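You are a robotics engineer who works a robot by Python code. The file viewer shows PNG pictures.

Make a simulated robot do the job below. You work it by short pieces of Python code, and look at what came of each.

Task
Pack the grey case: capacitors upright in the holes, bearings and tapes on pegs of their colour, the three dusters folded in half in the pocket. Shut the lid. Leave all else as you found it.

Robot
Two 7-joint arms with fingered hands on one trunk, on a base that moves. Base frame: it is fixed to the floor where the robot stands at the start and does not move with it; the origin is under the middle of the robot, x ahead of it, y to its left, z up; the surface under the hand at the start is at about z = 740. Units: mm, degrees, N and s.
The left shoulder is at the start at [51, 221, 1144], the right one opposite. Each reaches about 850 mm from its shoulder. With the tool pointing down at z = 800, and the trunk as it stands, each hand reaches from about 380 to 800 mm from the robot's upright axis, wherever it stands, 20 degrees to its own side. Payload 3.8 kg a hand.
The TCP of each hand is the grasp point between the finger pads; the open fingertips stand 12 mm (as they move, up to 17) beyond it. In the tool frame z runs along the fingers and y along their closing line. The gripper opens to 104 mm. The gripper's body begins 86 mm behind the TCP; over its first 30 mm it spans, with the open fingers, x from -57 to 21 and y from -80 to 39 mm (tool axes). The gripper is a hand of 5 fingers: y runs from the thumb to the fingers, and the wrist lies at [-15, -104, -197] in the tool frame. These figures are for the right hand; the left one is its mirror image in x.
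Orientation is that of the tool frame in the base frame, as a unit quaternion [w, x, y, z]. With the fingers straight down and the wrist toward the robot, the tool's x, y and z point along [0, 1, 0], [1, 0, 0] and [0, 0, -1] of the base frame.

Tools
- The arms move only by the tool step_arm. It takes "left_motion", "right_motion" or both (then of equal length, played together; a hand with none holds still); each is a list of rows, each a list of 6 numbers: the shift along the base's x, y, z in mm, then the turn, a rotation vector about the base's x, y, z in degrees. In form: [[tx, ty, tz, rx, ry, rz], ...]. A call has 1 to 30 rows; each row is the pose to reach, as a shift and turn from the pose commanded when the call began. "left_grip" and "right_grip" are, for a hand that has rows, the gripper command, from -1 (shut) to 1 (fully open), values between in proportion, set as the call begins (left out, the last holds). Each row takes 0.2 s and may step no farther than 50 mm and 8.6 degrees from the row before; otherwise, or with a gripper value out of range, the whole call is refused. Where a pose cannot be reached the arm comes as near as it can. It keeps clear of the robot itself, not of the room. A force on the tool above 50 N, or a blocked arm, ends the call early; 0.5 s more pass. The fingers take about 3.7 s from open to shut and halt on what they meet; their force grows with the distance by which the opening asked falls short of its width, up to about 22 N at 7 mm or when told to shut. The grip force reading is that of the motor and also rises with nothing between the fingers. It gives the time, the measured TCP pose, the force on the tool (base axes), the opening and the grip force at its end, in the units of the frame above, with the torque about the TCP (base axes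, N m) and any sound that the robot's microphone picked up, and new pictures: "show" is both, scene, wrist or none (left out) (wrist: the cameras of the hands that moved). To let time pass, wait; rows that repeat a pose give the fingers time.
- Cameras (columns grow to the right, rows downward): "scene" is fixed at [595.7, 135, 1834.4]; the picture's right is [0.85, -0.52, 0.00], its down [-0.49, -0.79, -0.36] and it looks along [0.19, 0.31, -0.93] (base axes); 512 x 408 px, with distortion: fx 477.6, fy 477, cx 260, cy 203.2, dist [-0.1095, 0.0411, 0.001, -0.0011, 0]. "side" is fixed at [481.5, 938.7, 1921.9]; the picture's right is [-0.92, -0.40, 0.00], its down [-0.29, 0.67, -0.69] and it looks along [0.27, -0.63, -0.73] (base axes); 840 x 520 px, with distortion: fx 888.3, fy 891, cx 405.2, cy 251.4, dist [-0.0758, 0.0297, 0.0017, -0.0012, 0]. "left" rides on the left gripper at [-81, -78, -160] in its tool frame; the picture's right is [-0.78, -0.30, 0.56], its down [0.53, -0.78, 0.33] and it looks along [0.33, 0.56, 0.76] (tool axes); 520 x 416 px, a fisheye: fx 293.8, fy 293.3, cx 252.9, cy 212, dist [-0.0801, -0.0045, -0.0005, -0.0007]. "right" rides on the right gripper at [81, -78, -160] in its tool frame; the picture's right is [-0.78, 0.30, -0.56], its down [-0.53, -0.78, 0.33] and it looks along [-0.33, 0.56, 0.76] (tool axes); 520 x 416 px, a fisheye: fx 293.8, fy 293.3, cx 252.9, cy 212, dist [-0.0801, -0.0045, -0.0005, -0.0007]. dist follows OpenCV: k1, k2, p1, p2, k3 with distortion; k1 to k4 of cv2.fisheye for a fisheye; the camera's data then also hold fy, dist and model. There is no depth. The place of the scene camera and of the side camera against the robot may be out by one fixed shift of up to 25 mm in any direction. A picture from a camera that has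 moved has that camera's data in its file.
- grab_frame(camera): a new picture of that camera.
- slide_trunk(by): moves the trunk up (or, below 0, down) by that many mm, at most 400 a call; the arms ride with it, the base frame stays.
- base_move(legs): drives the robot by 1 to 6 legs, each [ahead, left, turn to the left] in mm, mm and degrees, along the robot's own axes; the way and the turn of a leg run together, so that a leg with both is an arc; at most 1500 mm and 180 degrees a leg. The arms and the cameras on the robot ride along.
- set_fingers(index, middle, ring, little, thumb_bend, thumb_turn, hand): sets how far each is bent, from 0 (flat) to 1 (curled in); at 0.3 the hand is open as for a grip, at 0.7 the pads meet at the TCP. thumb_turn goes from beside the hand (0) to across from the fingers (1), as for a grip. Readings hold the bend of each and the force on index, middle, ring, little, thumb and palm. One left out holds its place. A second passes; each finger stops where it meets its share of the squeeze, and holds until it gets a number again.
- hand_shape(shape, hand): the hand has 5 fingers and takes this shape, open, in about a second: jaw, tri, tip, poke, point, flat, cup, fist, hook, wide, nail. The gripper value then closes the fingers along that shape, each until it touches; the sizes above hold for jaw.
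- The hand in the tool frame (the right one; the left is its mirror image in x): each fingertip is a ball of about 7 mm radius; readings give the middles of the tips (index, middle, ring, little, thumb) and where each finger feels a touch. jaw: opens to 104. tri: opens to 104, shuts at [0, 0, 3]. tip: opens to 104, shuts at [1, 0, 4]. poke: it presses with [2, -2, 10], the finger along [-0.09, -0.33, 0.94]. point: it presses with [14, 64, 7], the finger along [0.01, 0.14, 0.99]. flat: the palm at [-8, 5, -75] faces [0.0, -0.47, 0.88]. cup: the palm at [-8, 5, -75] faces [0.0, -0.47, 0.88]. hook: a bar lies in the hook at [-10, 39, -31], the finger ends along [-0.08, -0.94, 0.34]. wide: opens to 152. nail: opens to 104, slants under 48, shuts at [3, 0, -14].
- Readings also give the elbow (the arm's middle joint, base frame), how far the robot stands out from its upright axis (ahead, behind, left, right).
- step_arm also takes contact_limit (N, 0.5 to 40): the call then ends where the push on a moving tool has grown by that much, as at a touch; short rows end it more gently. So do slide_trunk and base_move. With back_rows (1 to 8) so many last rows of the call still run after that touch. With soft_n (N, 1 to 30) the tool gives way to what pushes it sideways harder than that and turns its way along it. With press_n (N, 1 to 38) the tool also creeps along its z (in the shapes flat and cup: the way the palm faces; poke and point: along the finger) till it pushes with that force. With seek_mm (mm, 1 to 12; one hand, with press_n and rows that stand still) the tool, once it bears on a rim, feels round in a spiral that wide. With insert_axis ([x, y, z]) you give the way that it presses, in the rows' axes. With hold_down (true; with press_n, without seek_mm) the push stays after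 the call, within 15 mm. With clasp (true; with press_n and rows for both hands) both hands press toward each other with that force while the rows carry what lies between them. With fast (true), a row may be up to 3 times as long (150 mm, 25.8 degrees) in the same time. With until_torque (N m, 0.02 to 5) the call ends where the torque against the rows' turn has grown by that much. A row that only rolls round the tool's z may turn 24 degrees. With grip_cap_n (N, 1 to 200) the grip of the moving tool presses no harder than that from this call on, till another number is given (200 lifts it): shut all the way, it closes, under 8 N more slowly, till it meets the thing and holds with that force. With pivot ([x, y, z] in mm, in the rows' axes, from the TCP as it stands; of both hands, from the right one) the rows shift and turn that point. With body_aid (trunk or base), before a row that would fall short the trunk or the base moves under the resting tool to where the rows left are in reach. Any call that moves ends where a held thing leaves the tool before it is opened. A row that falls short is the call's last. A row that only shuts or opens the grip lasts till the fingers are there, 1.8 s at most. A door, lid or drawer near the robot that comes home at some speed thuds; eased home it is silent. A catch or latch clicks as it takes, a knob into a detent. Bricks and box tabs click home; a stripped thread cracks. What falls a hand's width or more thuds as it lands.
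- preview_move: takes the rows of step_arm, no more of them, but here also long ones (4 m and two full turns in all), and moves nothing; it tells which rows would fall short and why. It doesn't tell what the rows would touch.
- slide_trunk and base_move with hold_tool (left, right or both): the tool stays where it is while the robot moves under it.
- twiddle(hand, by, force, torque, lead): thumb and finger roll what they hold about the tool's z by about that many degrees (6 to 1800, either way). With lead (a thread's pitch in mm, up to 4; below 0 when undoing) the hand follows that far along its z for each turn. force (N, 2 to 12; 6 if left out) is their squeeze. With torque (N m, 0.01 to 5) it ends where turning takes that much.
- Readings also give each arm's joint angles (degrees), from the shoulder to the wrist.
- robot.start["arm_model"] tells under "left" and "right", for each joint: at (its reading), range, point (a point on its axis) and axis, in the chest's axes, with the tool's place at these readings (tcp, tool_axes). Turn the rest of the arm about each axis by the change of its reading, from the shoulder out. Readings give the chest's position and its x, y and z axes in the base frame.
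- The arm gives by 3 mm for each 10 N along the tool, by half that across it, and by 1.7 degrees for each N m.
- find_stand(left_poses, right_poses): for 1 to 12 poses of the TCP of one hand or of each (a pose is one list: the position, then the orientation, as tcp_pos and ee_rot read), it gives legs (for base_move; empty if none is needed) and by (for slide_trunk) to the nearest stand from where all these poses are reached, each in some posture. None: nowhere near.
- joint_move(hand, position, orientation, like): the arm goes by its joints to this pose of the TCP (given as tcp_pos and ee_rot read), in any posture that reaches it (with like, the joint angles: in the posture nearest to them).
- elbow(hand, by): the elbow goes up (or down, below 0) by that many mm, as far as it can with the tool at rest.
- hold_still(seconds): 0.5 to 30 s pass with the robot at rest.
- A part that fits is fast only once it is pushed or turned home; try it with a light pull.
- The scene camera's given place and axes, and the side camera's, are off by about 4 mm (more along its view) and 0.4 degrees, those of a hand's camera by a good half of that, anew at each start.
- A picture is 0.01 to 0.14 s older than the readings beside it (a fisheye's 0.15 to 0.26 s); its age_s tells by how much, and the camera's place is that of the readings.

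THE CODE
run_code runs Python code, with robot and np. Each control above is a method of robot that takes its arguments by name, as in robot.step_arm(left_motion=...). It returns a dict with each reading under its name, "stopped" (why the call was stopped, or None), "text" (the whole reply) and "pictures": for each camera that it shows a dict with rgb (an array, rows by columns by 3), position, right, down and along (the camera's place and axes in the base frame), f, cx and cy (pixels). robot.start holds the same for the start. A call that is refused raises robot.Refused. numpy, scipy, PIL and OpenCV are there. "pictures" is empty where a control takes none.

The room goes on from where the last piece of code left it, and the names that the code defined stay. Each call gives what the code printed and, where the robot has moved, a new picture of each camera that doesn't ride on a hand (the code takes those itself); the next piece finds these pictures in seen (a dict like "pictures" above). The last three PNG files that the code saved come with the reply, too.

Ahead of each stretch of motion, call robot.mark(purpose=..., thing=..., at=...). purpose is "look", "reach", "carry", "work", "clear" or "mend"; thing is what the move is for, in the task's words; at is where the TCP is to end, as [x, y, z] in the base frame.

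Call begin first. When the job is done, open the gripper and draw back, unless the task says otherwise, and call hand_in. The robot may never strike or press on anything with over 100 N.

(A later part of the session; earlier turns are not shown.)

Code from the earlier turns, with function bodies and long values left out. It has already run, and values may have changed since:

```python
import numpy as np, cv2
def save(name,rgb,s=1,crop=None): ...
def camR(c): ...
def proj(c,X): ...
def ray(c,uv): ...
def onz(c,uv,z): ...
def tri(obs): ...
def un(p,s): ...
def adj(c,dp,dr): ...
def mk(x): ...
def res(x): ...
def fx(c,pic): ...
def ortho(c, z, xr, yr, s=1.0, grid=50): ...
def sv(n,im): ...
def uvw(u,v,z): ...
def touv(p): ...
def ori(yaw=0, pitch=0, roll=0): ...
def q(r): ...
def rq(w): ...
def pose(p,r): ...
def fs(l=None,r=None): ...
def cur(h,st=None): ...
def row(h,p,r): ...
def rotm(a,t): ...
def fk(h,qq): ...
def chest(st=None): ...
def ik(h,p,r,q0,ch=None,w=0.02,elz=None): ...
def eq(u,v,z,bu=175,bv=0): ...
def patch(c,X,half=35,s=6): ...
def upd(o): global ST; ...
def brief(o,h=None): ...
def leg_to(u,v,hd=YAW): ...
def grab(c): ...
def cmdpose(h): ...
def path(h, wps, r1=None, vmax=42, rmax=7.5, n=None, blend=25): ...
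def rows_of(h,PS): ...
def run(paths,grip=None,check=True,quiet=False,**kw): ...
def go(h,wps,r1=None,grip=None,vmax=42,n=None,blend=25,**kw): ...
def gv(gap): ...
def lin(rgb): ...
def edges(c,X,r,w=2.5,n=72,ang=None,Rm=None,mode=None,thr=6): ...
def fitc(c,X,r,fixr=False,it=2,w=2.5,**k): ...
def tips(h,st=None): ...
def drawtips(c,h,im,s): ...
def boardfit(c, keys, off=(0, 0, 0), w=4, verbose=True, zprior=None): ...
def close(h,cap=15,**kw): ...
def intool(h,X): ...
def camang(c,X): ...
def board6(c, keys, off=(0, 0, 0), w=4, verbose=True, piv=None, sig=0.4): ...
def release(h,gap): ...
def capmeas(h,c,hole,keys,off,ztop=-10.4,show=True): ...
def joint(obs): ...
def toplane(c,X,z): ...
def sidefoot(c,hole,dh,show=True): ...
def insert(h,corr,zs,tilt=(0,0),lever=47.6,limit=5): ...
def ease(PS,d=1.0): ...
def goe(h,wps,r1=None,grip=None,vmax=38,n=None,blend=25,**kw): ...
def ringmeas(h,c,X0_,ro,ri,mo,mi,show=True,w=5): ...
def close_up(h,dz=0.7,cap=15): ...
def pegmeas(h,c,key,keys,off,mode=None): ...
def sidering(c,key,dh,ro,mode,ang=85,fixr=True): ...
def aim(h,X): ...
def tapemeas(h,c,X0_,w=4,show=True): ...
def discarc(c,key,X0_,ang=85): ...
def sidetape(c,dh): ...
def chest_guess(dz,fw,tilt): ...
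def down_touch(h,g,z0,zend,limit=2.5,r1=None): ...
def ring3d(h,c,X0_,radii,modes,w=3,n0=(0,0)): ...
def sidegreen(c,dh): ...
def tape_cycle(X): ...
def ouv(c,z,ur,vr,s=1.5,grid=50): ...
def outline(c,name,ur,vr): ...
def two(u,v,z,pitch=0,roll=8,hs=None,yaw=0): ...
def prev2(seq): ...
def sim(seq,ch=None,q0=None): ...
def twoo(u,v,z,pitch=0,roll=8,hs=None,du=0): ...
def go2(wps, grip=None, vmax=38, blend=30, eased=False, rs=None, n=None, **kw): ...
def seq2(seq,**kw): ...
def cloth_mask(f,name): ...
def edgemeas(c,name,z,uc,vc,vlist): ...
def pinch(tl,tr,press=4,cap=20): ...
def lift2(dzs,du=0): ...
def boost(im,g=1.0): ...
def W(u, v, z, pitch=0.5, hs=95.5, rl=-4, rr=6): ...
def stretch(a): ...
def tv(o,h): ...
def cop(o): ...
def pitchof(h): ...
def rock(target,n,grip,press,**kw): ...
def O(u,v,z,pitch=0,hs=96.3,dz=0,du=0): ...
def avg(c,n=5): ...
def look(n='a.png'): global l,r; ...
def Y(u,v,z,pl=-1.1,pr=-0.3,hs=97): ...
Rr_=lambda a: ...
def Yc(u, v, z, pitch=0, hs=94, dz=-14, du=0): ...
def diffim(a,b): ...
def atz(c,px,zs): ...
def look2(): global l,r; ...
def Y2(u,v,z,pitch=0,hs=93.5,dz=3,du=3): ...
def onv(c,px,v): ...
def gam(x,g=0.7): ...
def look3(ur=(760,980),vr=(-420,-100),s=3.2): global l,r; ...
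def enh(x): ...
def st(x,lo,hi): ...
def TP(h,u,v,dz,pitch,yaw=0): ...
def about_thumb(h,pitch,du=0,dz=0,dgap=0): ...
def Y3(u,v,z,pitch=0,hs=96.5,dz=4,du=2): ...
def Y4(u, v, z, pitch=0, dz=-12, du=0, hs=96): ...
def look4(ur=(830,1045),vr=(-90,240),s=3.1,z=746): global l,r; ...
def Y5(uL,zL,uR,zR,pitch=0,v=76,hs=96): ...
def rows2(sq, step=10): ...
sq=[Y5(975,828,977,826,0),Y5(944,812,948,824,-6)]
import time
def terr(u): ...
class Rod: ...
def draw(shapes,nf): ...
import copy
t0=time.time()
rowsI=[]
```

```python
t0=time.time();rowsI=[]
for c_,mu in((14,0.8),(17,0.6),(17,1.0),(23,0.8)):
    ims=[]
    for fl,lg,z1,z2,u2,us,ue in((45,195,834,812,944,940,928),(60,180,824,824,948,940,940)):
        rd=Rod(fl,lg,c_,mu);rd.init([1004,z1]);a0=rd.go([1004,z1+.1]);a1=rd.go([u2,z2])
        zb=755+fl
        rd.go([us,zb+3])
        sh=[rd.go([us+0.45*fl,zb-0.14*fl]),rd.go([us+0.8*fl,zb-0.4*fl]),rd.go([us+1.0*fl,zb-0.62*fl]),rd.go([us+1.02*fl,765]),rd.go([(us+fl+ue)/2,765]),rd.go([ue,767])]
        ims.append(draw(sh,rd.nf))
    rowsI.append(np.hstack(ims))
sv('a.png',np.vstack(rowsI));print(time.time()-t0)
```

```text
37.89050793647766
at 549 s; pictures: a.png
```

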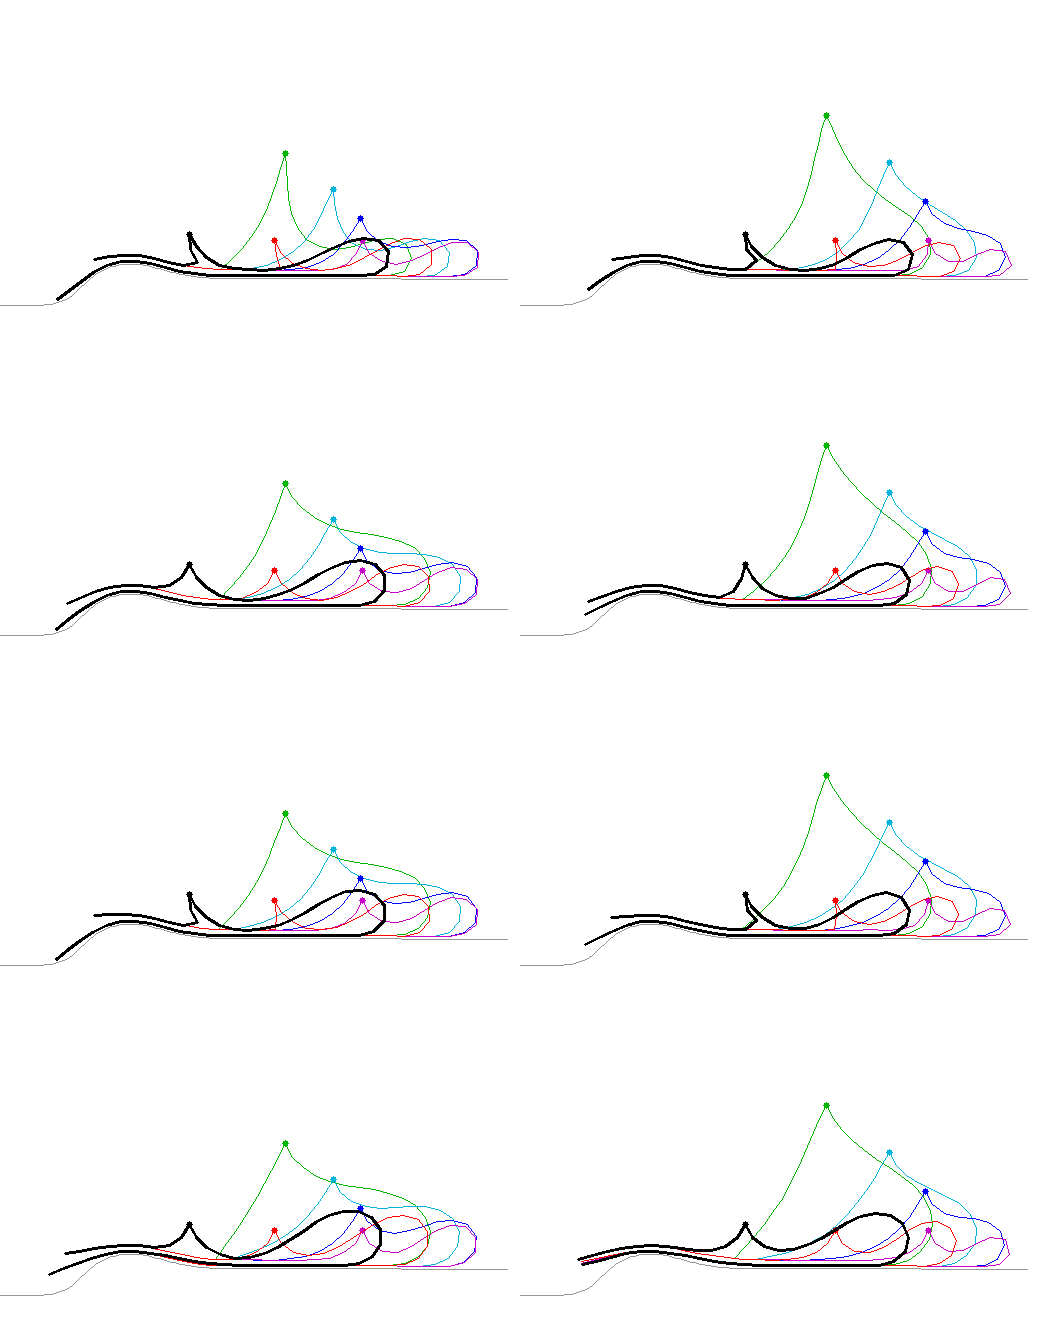

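```python
sq=[Y5(958,808,962,819,-6),Y5(972,799,977,809,-4)]
robot.mark(purpose='work',thing='yellow duster',at=sq[-1]['right'][0].tolist())
o=run(rows2(sq,6))
look4((850,1065))
```

```text
t=550.5 stop=None
 left uvz [965.6 172.5 798.9] F [0.5, -0.4, -1.1] gap 5.5 gf 10.9 ff [0.0, 0.0, 0.0, 0.0, 0.0, 0.1] j [106, 38, -85, 67, 74, -61, 35]
 right uvz [970.3 -19.7 814.7] F [0.1, -0.6, 0.8] gap 4.6 gf 10.6 ff [0.0, 0.1, 0.0, 0.0, 0.0, 0.0] j [103, 4, -73, 47, -123, 70, -135]
at 551 s; pictures: scene, side, a.png, b.png, c.png
```

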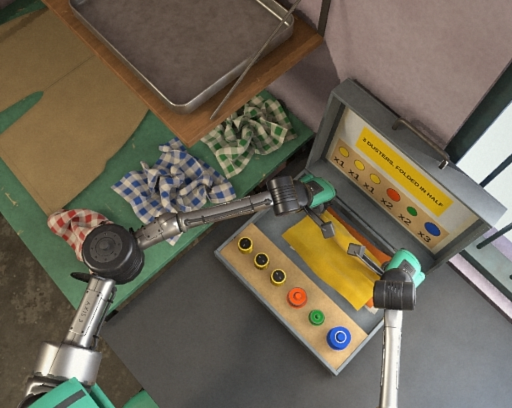

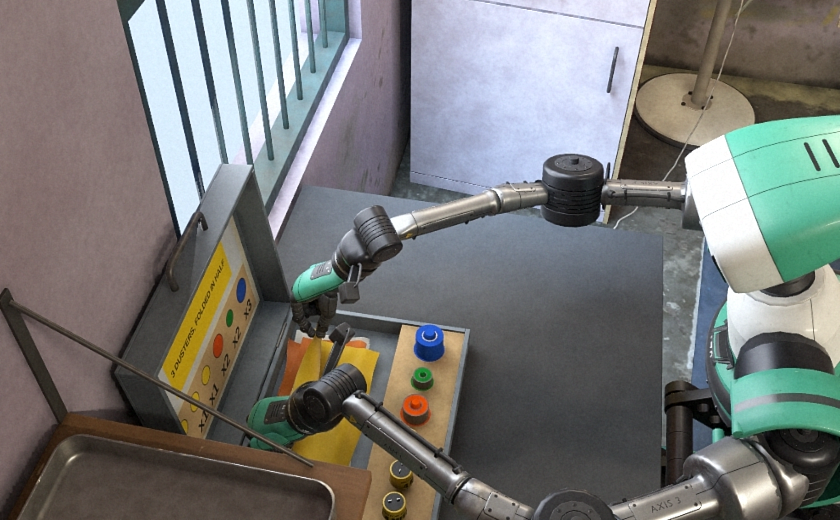

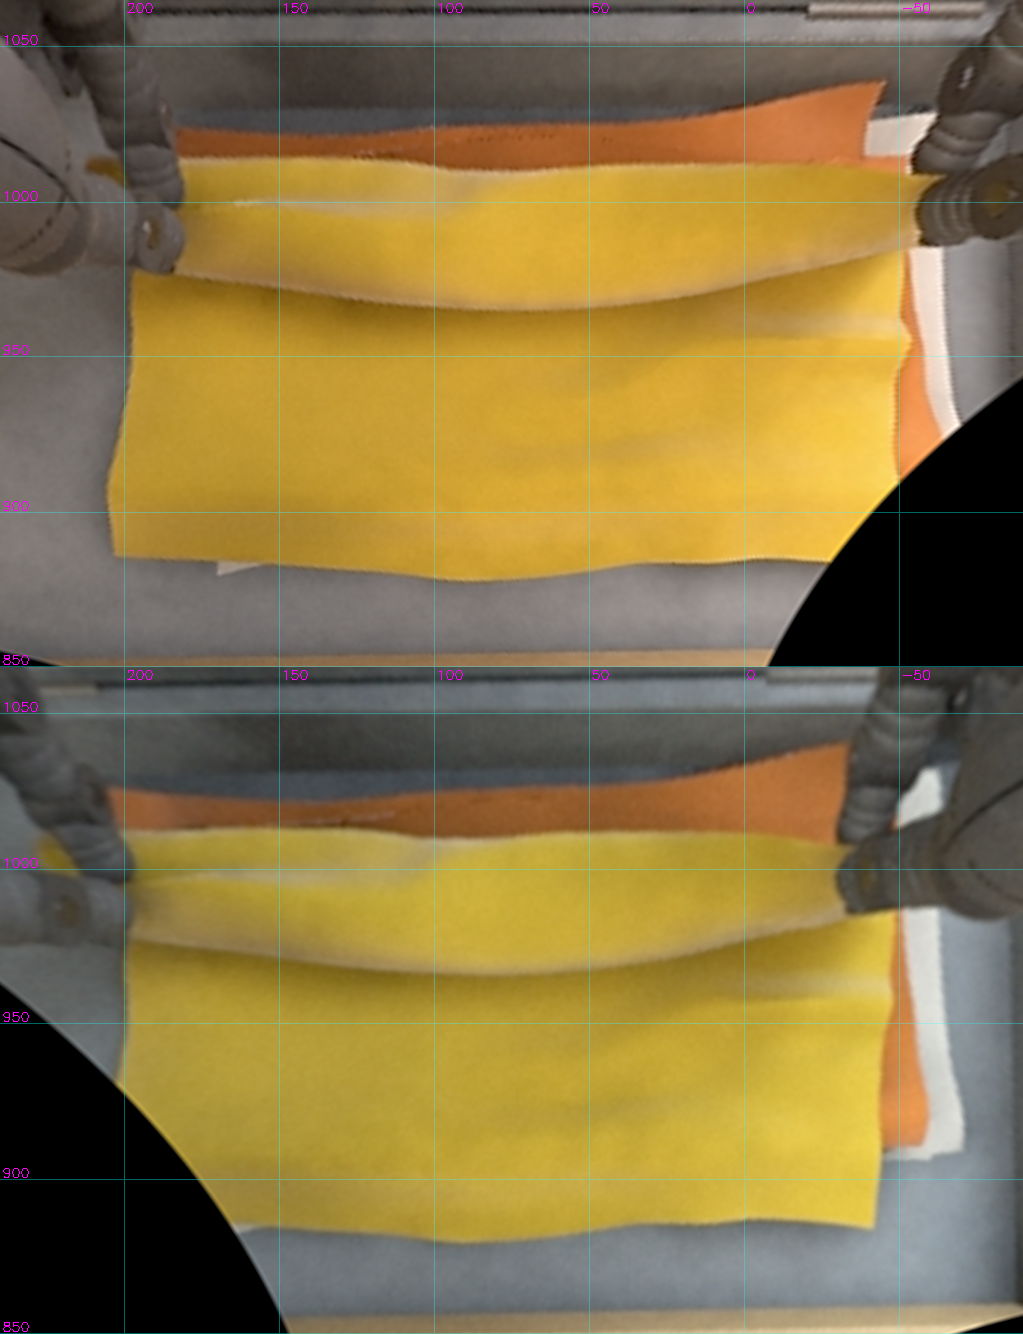

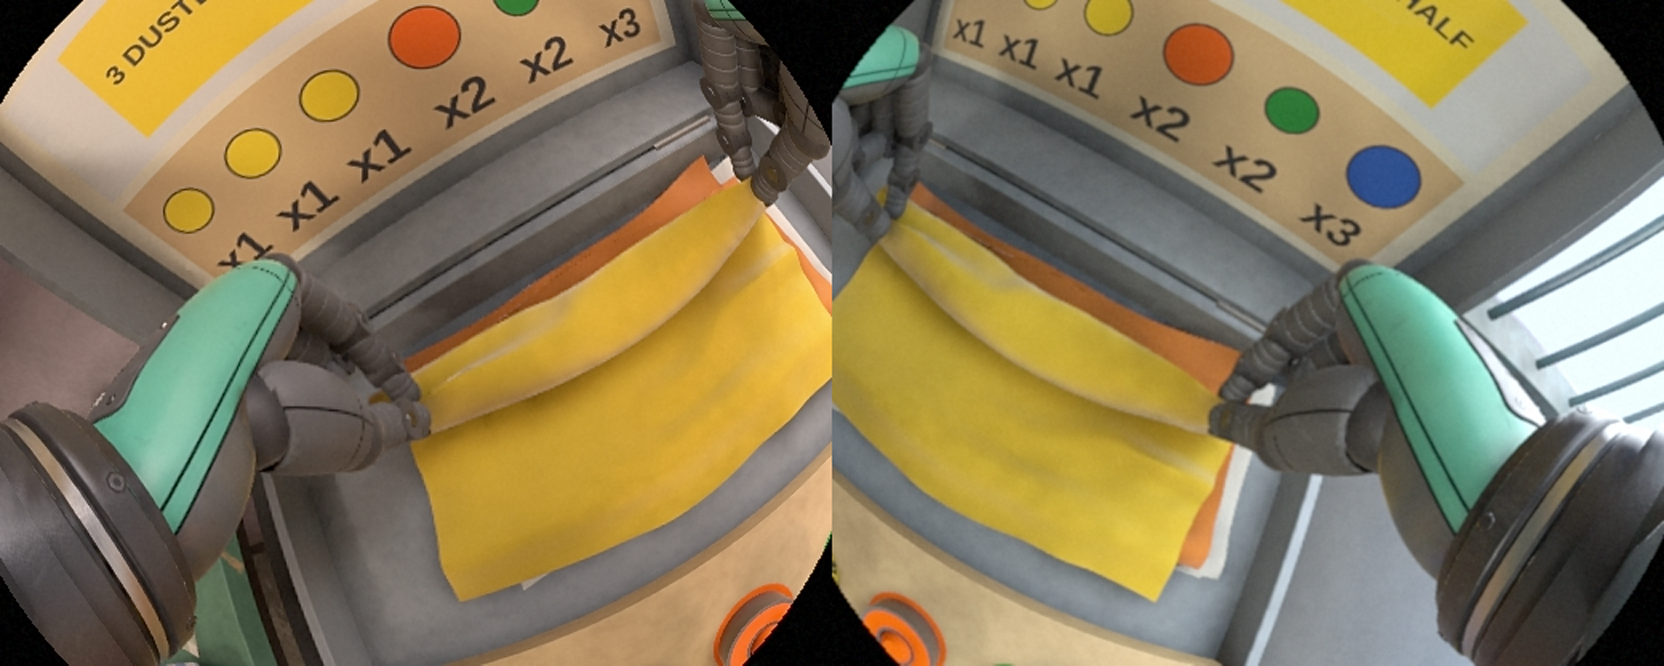

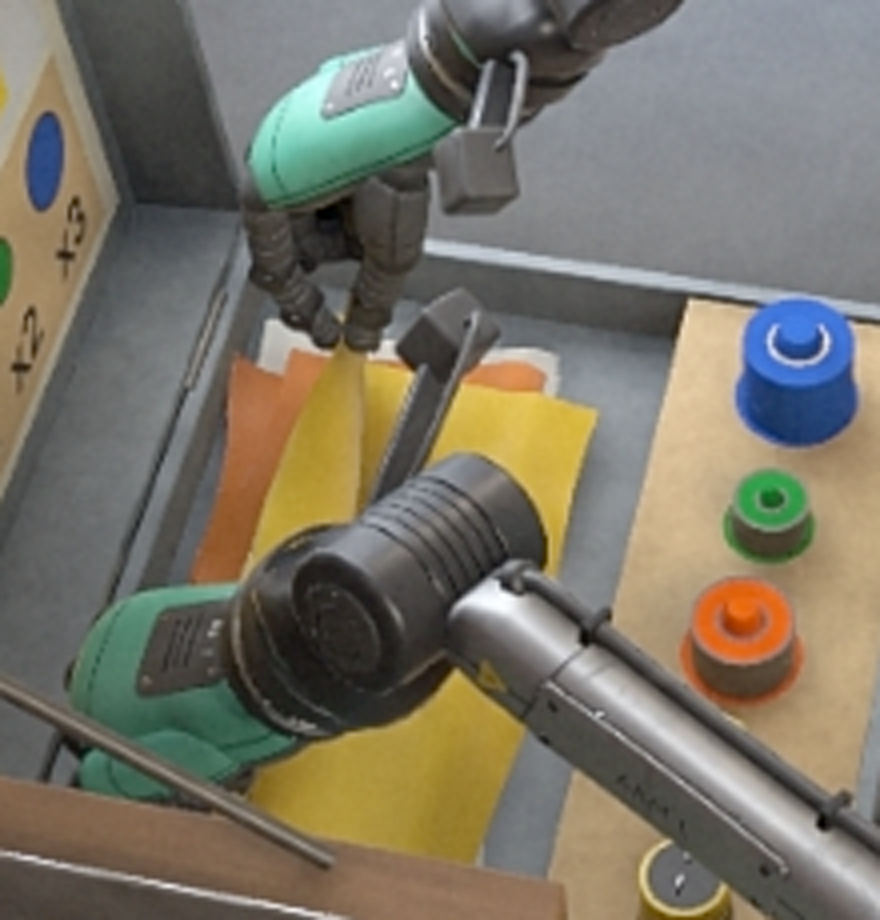

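```python
class Rod2(Rod):
    kf=2.5;kh=1.0;a0=0.45
    def step(s,p,pitch,dt=4e-4):
        x=s.x;g=9810;ds=s.ds;nf=s.nf
        e=np.diff(x,axis=0);L=np.linalg.norm(e,axis=1);t=e/L[:,None];n=np.stack([-t[:,1],t[:,0]],1)
        a=np.arctan2(t[:-1,0]*t[1:,1]-t[:-1,1]*t[1:,0],(t[:-1]*t[1:]).sum(1))
        ah=a[nf-1]-(2*np.pi if a[nf-1]>1 else 0);a[nf-1]=s.kh*(ah+np.pi-s.a0)
        a[:nf-1]=s.kf*(a[:nf-1]+0.04);M=g*s.c**3/ds**2*a
        T=np.zeros(s.N-1);T[:-1]+=M;T[1:]-=M;f=T[:,None]*n/L[:,None];F=np.zeros_like(x);F[1:]+=f;F[:-1]-=f;F[:,1]-=g
        s.v=(s.v+dt*F)*(1-dt*25);y=x+dt*s.v
        w=np.ones(s.N);w[nf]=0;y[nf]=p
        for it in range(3):
            for o in(0,1):
                i=np.arange(o,s.N-1,2);d=y[i+1]-y[i];l_=np.linalg.norm(d,axis=1);c_=((l_-ds)/l_/(w[i]+w[i+1]))[:,None]*d
                y[i]+=c_*w[i,None];y[i+1]-=c_*w[i+1,None]
        A=y[:-1];E=np.diff(y,axis=0);r_=y[:,None]-A[None];tt=np.clip((r_*E).sum(2)/(E*E).sum(1),0,1);D=r_-tt[...,None]*E;dd=np.linalg.norm(D,axis=2)
        dd=np.where(s.mask,dd,9);j=dd.argmin(1);I=np.where(dd[np.arange(s.N),j]<s.th)[0]
        if len(I):
            J=j[I];b=tt[I,J][:,None];nn=D[I,J]/np.maximum(dd[I,J],1e-6)[:,None];pen=(s.th-dd[I,J])[:,None]
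            mv=y-x;rel=mv[I]-(1-b)*mv[J]-b*mv[J+1];rt=rel-(rel*nn).sum(1)[:,None]*nn;lt=np.linalg.norm(rt,axis=1)[:,None]+1e-12
            cor=(pen*nn-rt*np.minimum(1,s.mu*pen/lt))*0.45
            np.add.at(y,I,cor*w[I,None]);np.add.at(y,J,-cor*(1-b)*w[J,None]);np.add.at(y,J+1,-cor*b*w[J+1,None])
        for sg in(-1,1):
            cc=p+sg*np.array([8.6,0]);D=y-cc;d_=np.linalg.norm(D,axis=1);k=(d_<7.)&(w>0);y[k]=cc+D[k]/d_[k,None]*7.
        zt=terr(y[:,0])+1;k=y[:,1]<zt
        if k.any():
            sl=(terr(y[k,0]+.5)-terr(y[k,0]-.5));nn=np.stack([-sl,np.ones_like(sl)],1)/np.sqrt(1+sl**2)[:,None];pen=((zt[k]-y[k,1])*nn[:,1])[:,None]
            rel=y[k]-x[k];rt=rel-(rel*nn).sum(1)[:,None]*nn;lt=np.linalg.norm(rt,axis=1)[:,None]+1e-12
            y[k]+=pen*nn-rt*np.minimum(1,s.mu*pen/lt)
        y[:,0]=np.where(y[:,1]<778,np.minimum(y[:,0],1030),y[:,0])
        s.v=(y-x)/dt;s.x=y
t0=time.time();rowsI=[];RS={}
for c_,mu in((16,0.6),(16,1.0),(21,0.8)):
    ims=[]
    for fl,lg,z1,z2,u2,ue in((45,195,834,812,944,928),(60,180,824,824,948,940)):
        rd=Rod2(fl,lg,c_,mu);rd.init([1004,z1]);rd.go([1004,z1+.1]);a1=rd.go([u2,z2]);RS[c_,mu,fl]=copy.deepcopy(rd)
        zb=757+fl
        rd.go([912,zb+10])
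        sh=[a1,rd.go([904,zb-0.22*fl]),rd.go([935,zb-0.12*fl]),rd.go([925+0.7*fl,zb-0.3*fl])];rd.go([925+0.95*fl,zb-0.58*fl]);sh+=[rd.go([925+fl,765]),rd.go([ue,767])]
        ims.append(draw(sh,rd.nf))
    rowsI.append(np.hstack(ims))
sv('a.png',np.vstack(rowsI));print(time.time()-t0)
```

```text
38.27289390563965
at 551 s; pictures: a.png
```

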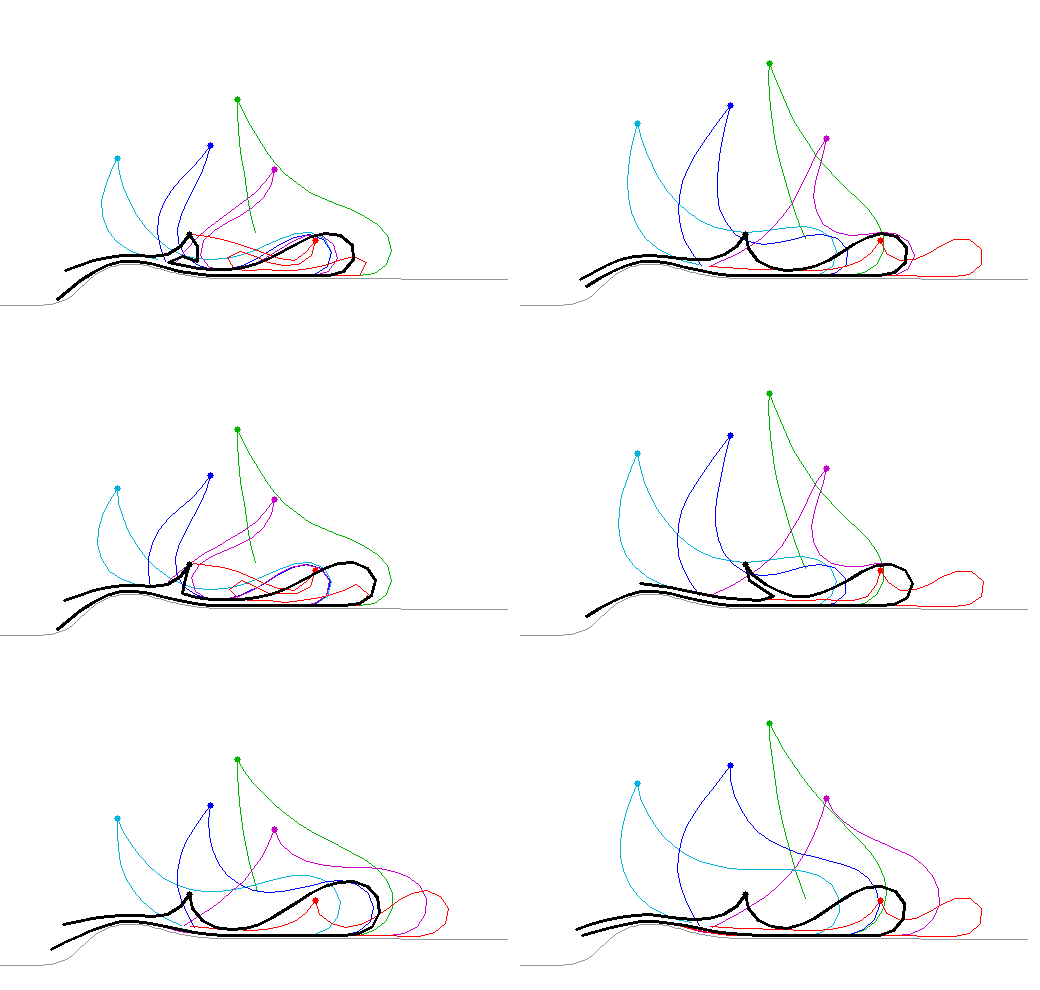

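```python
sq=[Y5(962,818,966,830,-6),Y5(940,822,940,834,-8),Y5(918,813,912,825,-8),Y5(910,800,904,811,-8),Y5(910,791,904,801,-8)]
robot.mark(purpose='work',thing='yellow duster',at=sq[-1]['right'][0].tolist())
o=run(rows2(sq,11))
look4((830,1045))
```

```text
t=553.7 stop=None
 left uvz [903.8 172.5 791.3] F [0.5, -0.9, -1.0] gap 5.5 gf 10.5 ff [0.0, 0.1, 0.1, 0.0, 0.0, 0.0] j [107, 47, -87, 84, 74, -66, 42]
 right uvz [898.  -20.1 807.3] F [0.3, -0.4, 0.7] gap 4.6 gf 10.8 ff [0.0, 0.1, 0.1, 0.0, 0.0, 0.2] j [99, 14, -72, 72, -124, 80, -124]
at 556 s; pictures: scene, side, a.png, b.png, c.png
```

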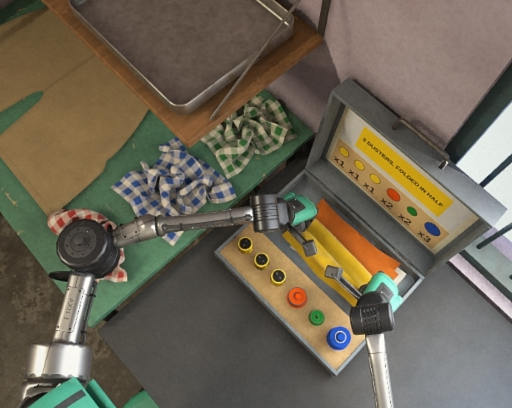

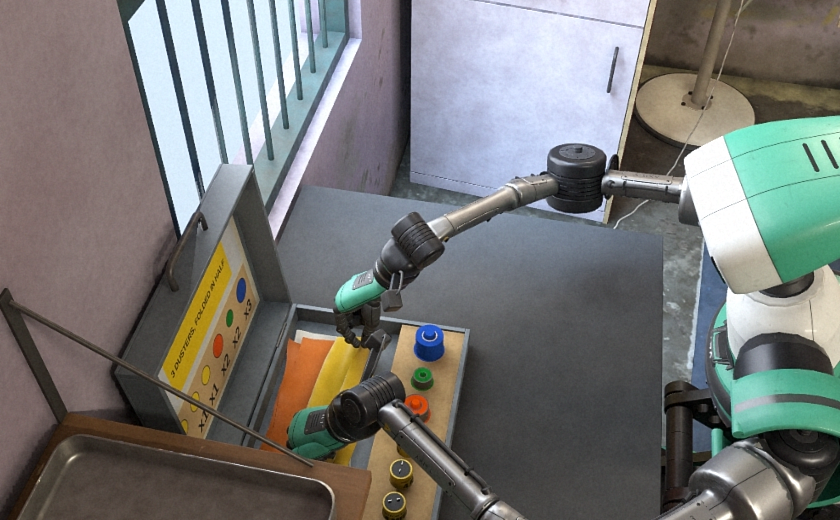

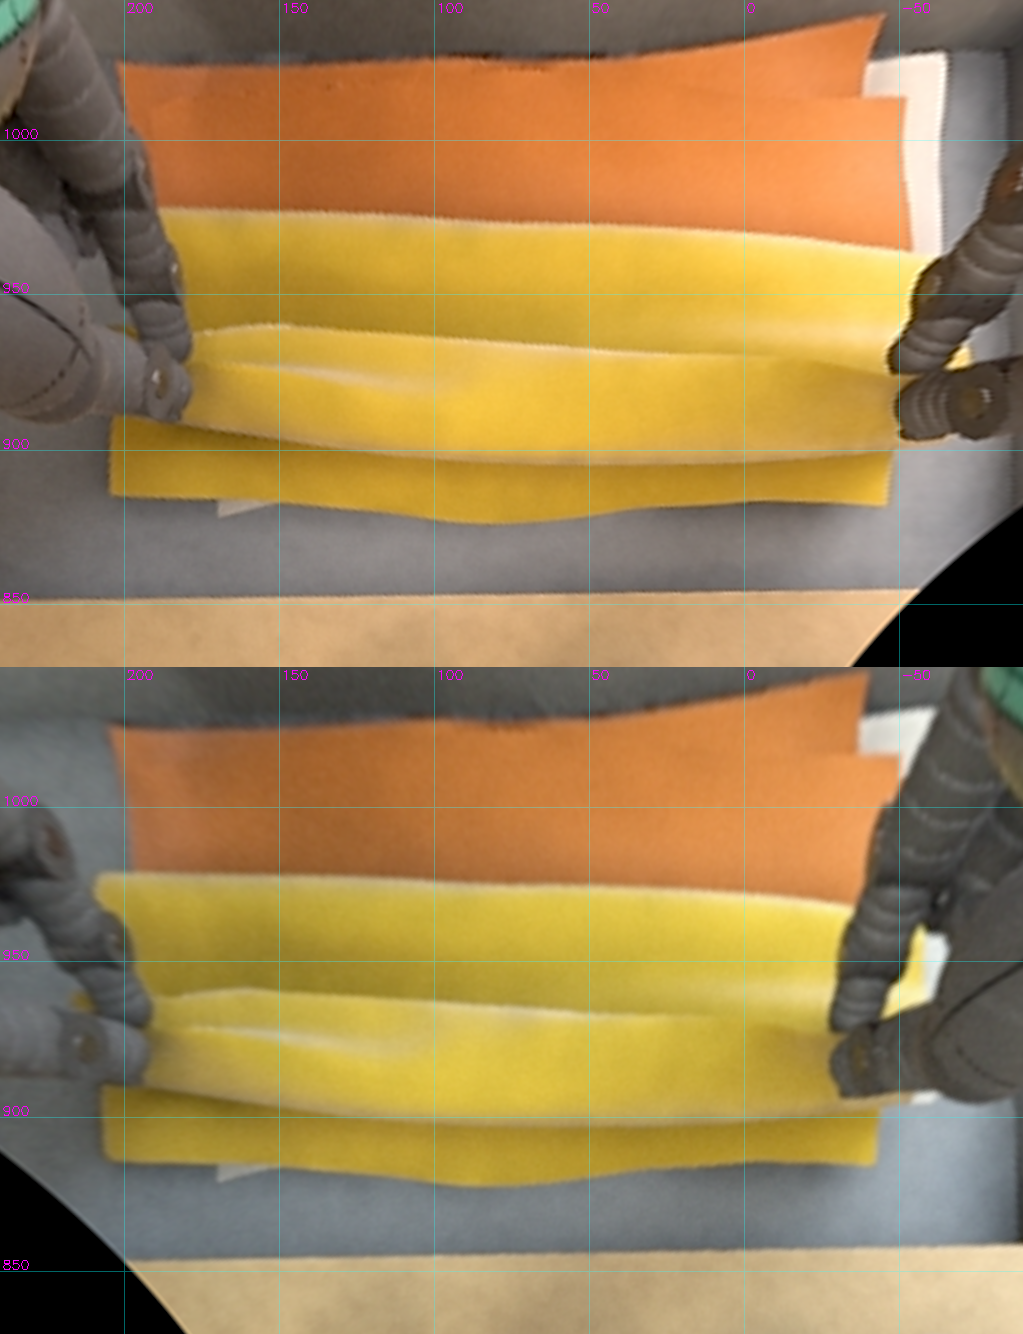

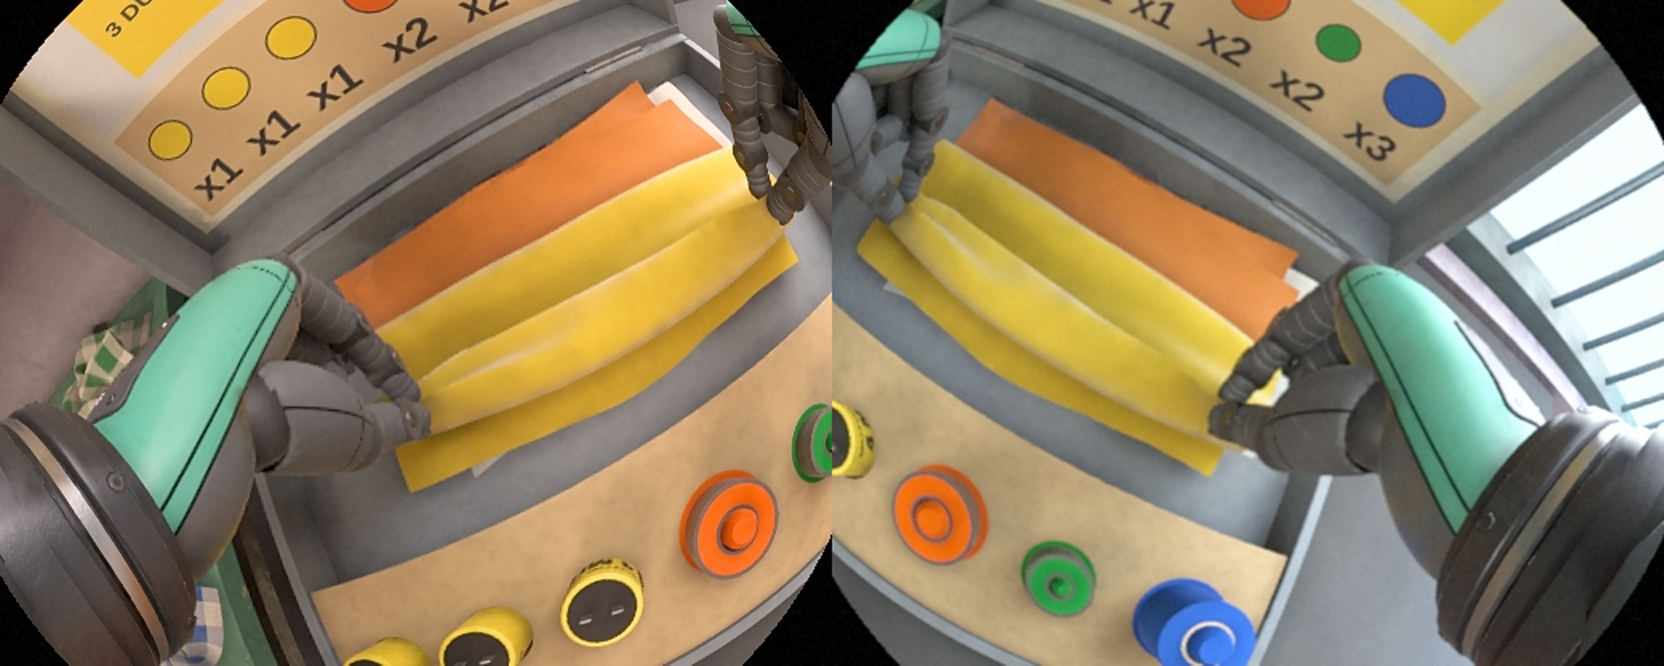

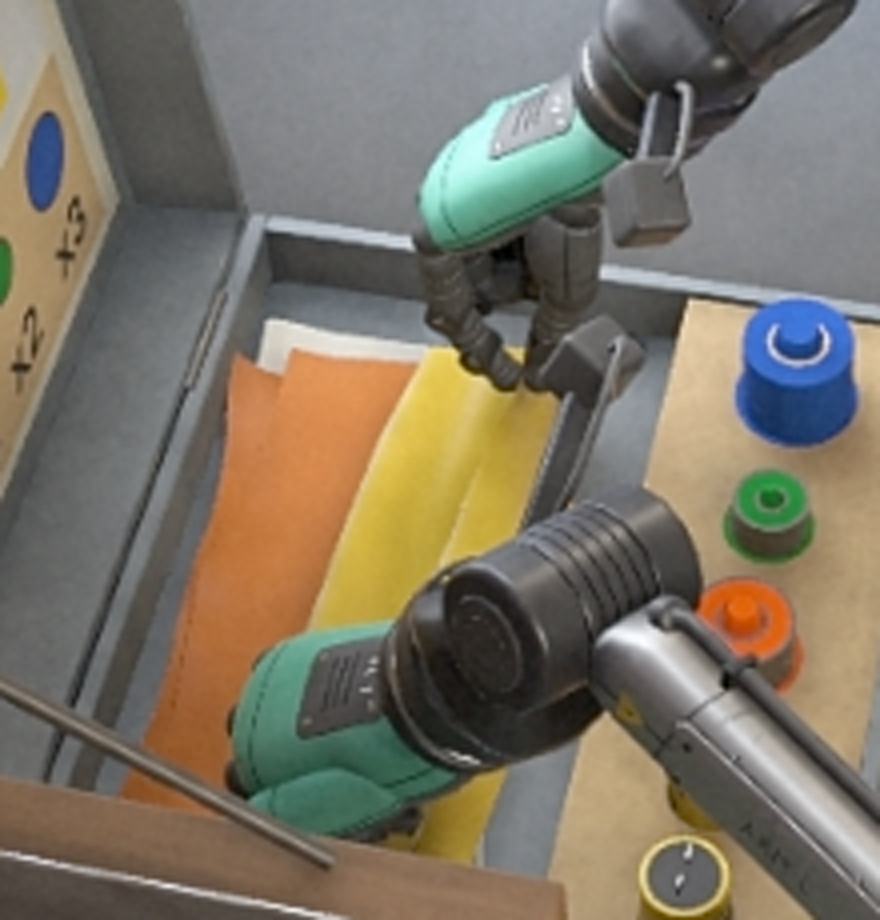

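```python
sq=[Y5(938,797,936,808,-8),Y5(958,791,962,801,-6)]
robot.mark(purpose='work',thing='yellow duster',at=sq[-1]['right'][0].tolist())
o=run(rows2(sq,7))
look4((830,1045))
```

```text
t=558.0 stop=None
 left uvz [951.7 172.3 791.6] F [0.5, -0.6, -0.9] gap 5.5 gf 10.5 ff [0.0, 0.0, 0.1, 0.0, 0.0, 0.0] j [106, 39, -85, 70, 74, -63, 36]
 right uvz [955.7 -19.5 807.1] F [0.7, -0.3, 0.9] gap 4.6 gf 11.4 ff [0.0, 0.0, 0.1, 0.0, 0.1, 0.0] j [102, 6, -73, 52, -124, 72, -133]
at 558 s; pictures: scene, side, a.png, b.png, c.png
```

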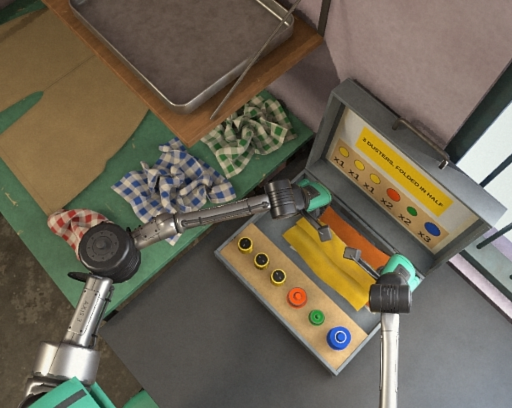

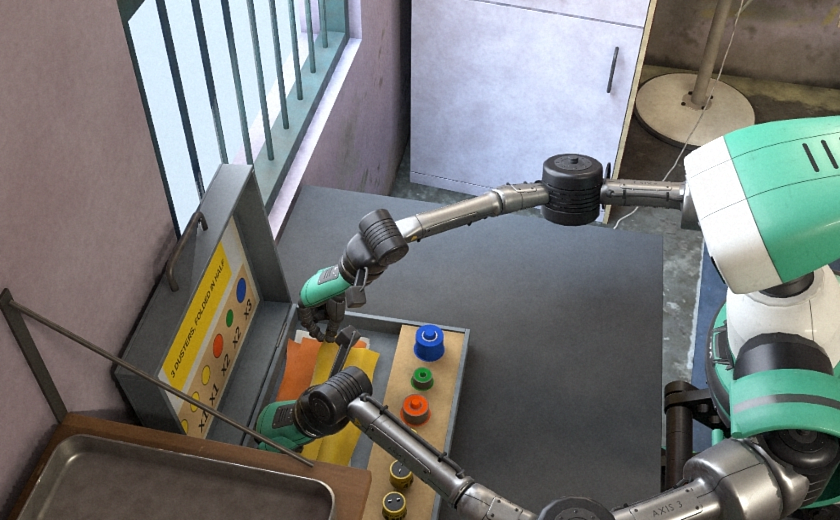

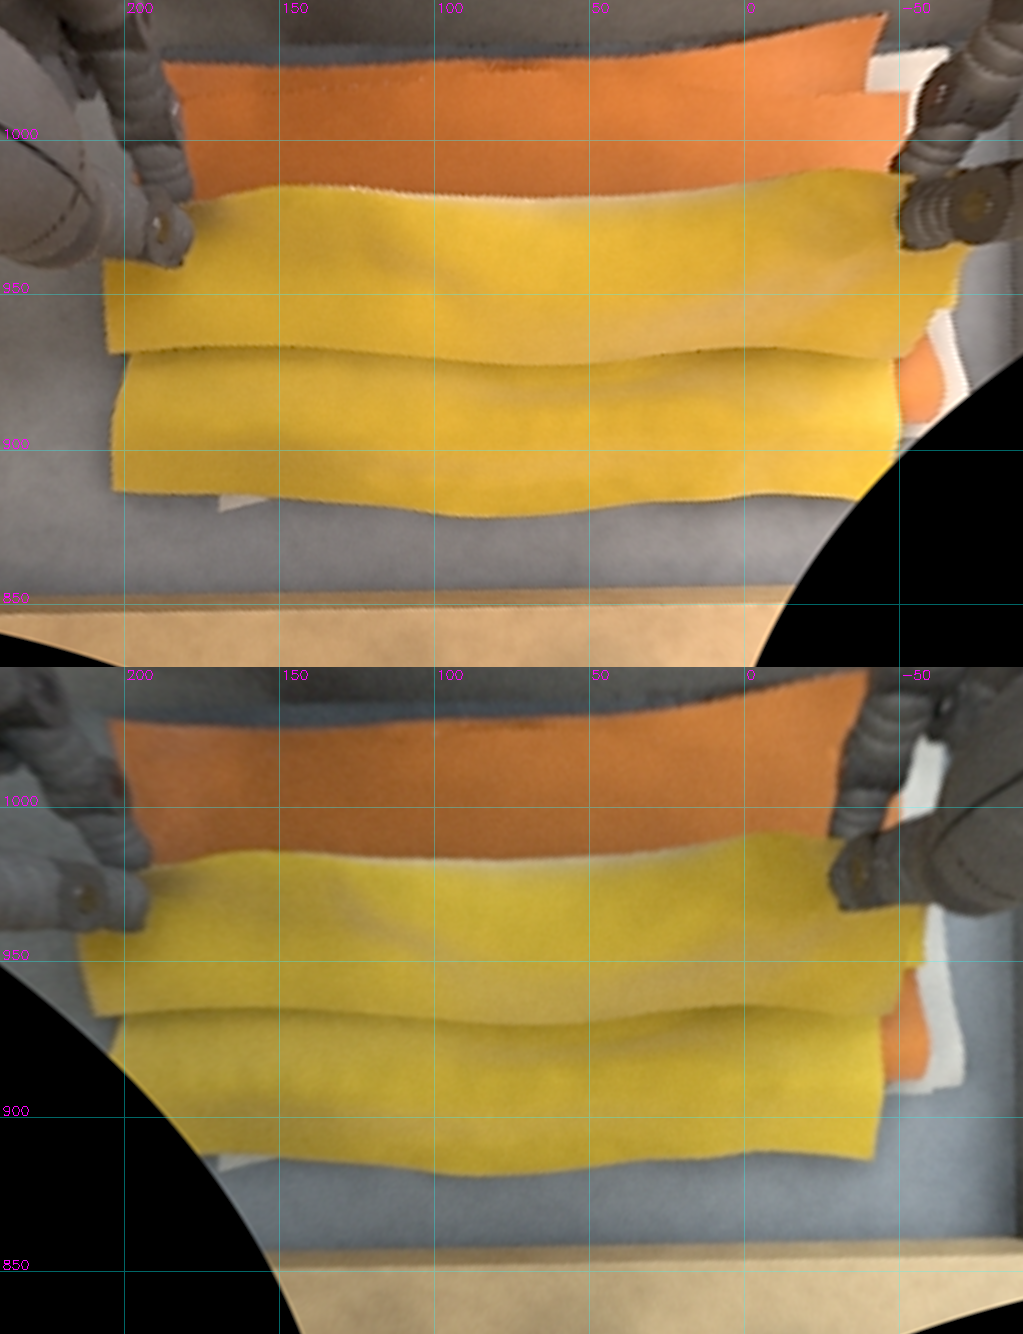

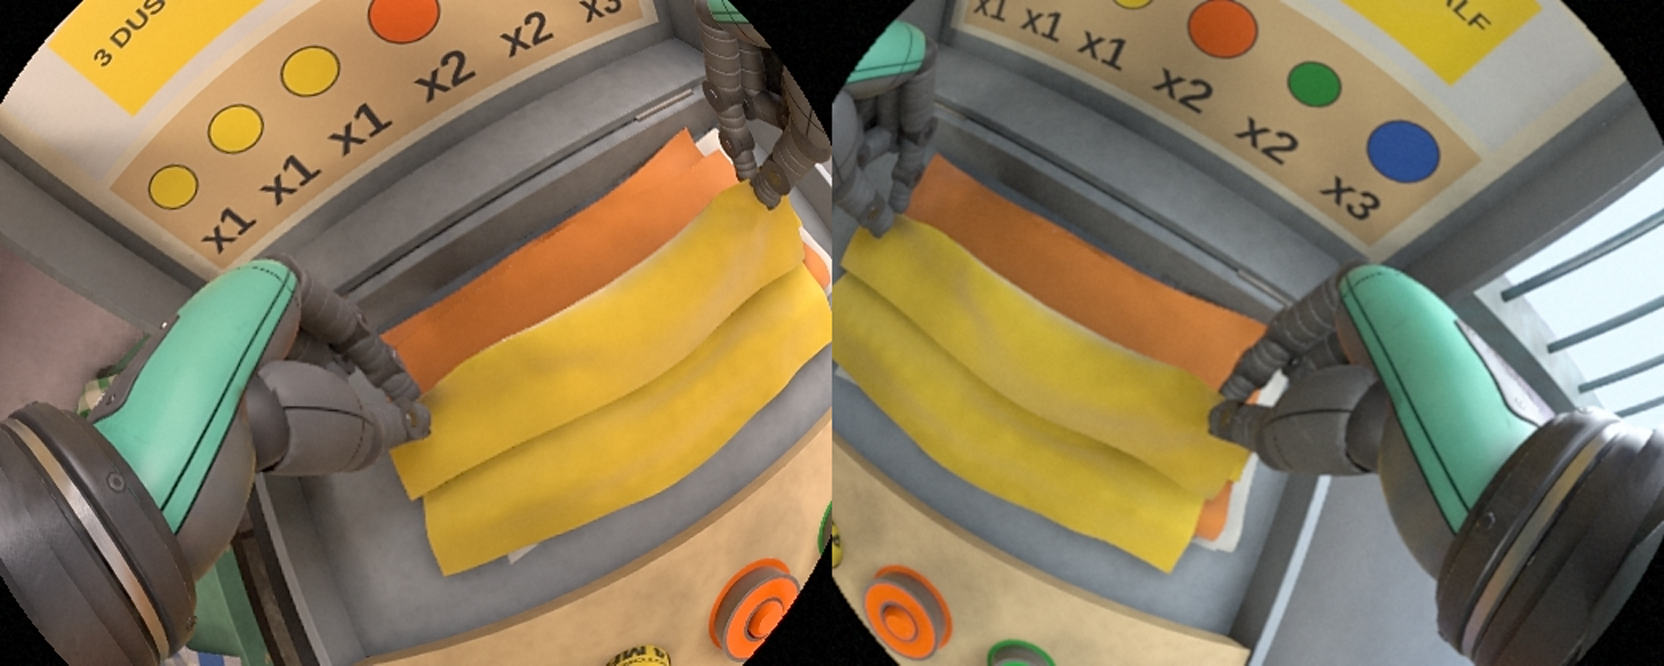

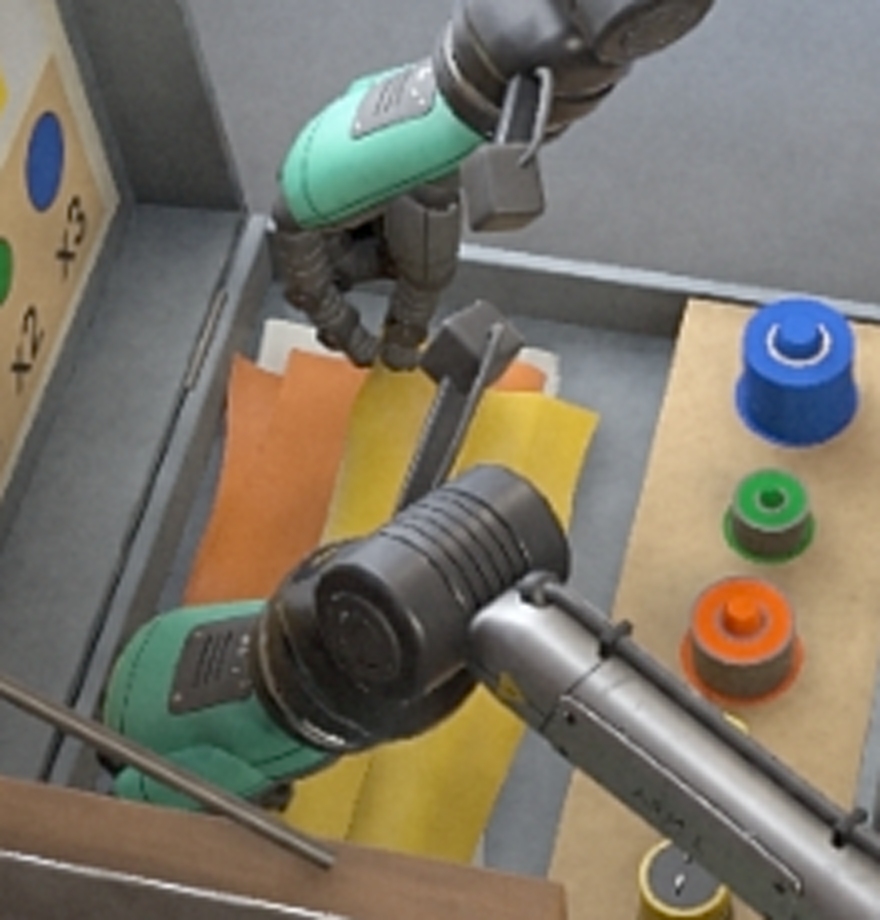

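```python
sq=[Y5(966,783,973,790,-5),Y5(971,773,981,777,-4),Y5(971,769,982,770,-4)]
robot.mark(purpose='work',thing='yellow duster',at=sq[-1]['right'][0].tolist())
o=run(rows2(sq,7),contact_limit=3)
look4((830,1045))
```

```text
t=560.0 stop=None
 left uvz [964.6 173.1 768.6] F [0.5, -0.7, -0.9] gap 5.5 gf 10.7 ff [0.0, 0.1, 0.1, 0.0, 0.0, 0.1] j [104, 38, -86, 67, 72, -58, 36]
 right uvz [975.5 -19.3 775.2] F [0.3, -0.6, 0.6] gap 4.6 gf 11.5 ff [0.1, 0.0, 0.0, 0.0, 0.0, 0.0] j [100, 3, -74, 45, -125, 66, -135]
at 560 s; pictures: scene, side, a.png, b.png, c.png
```

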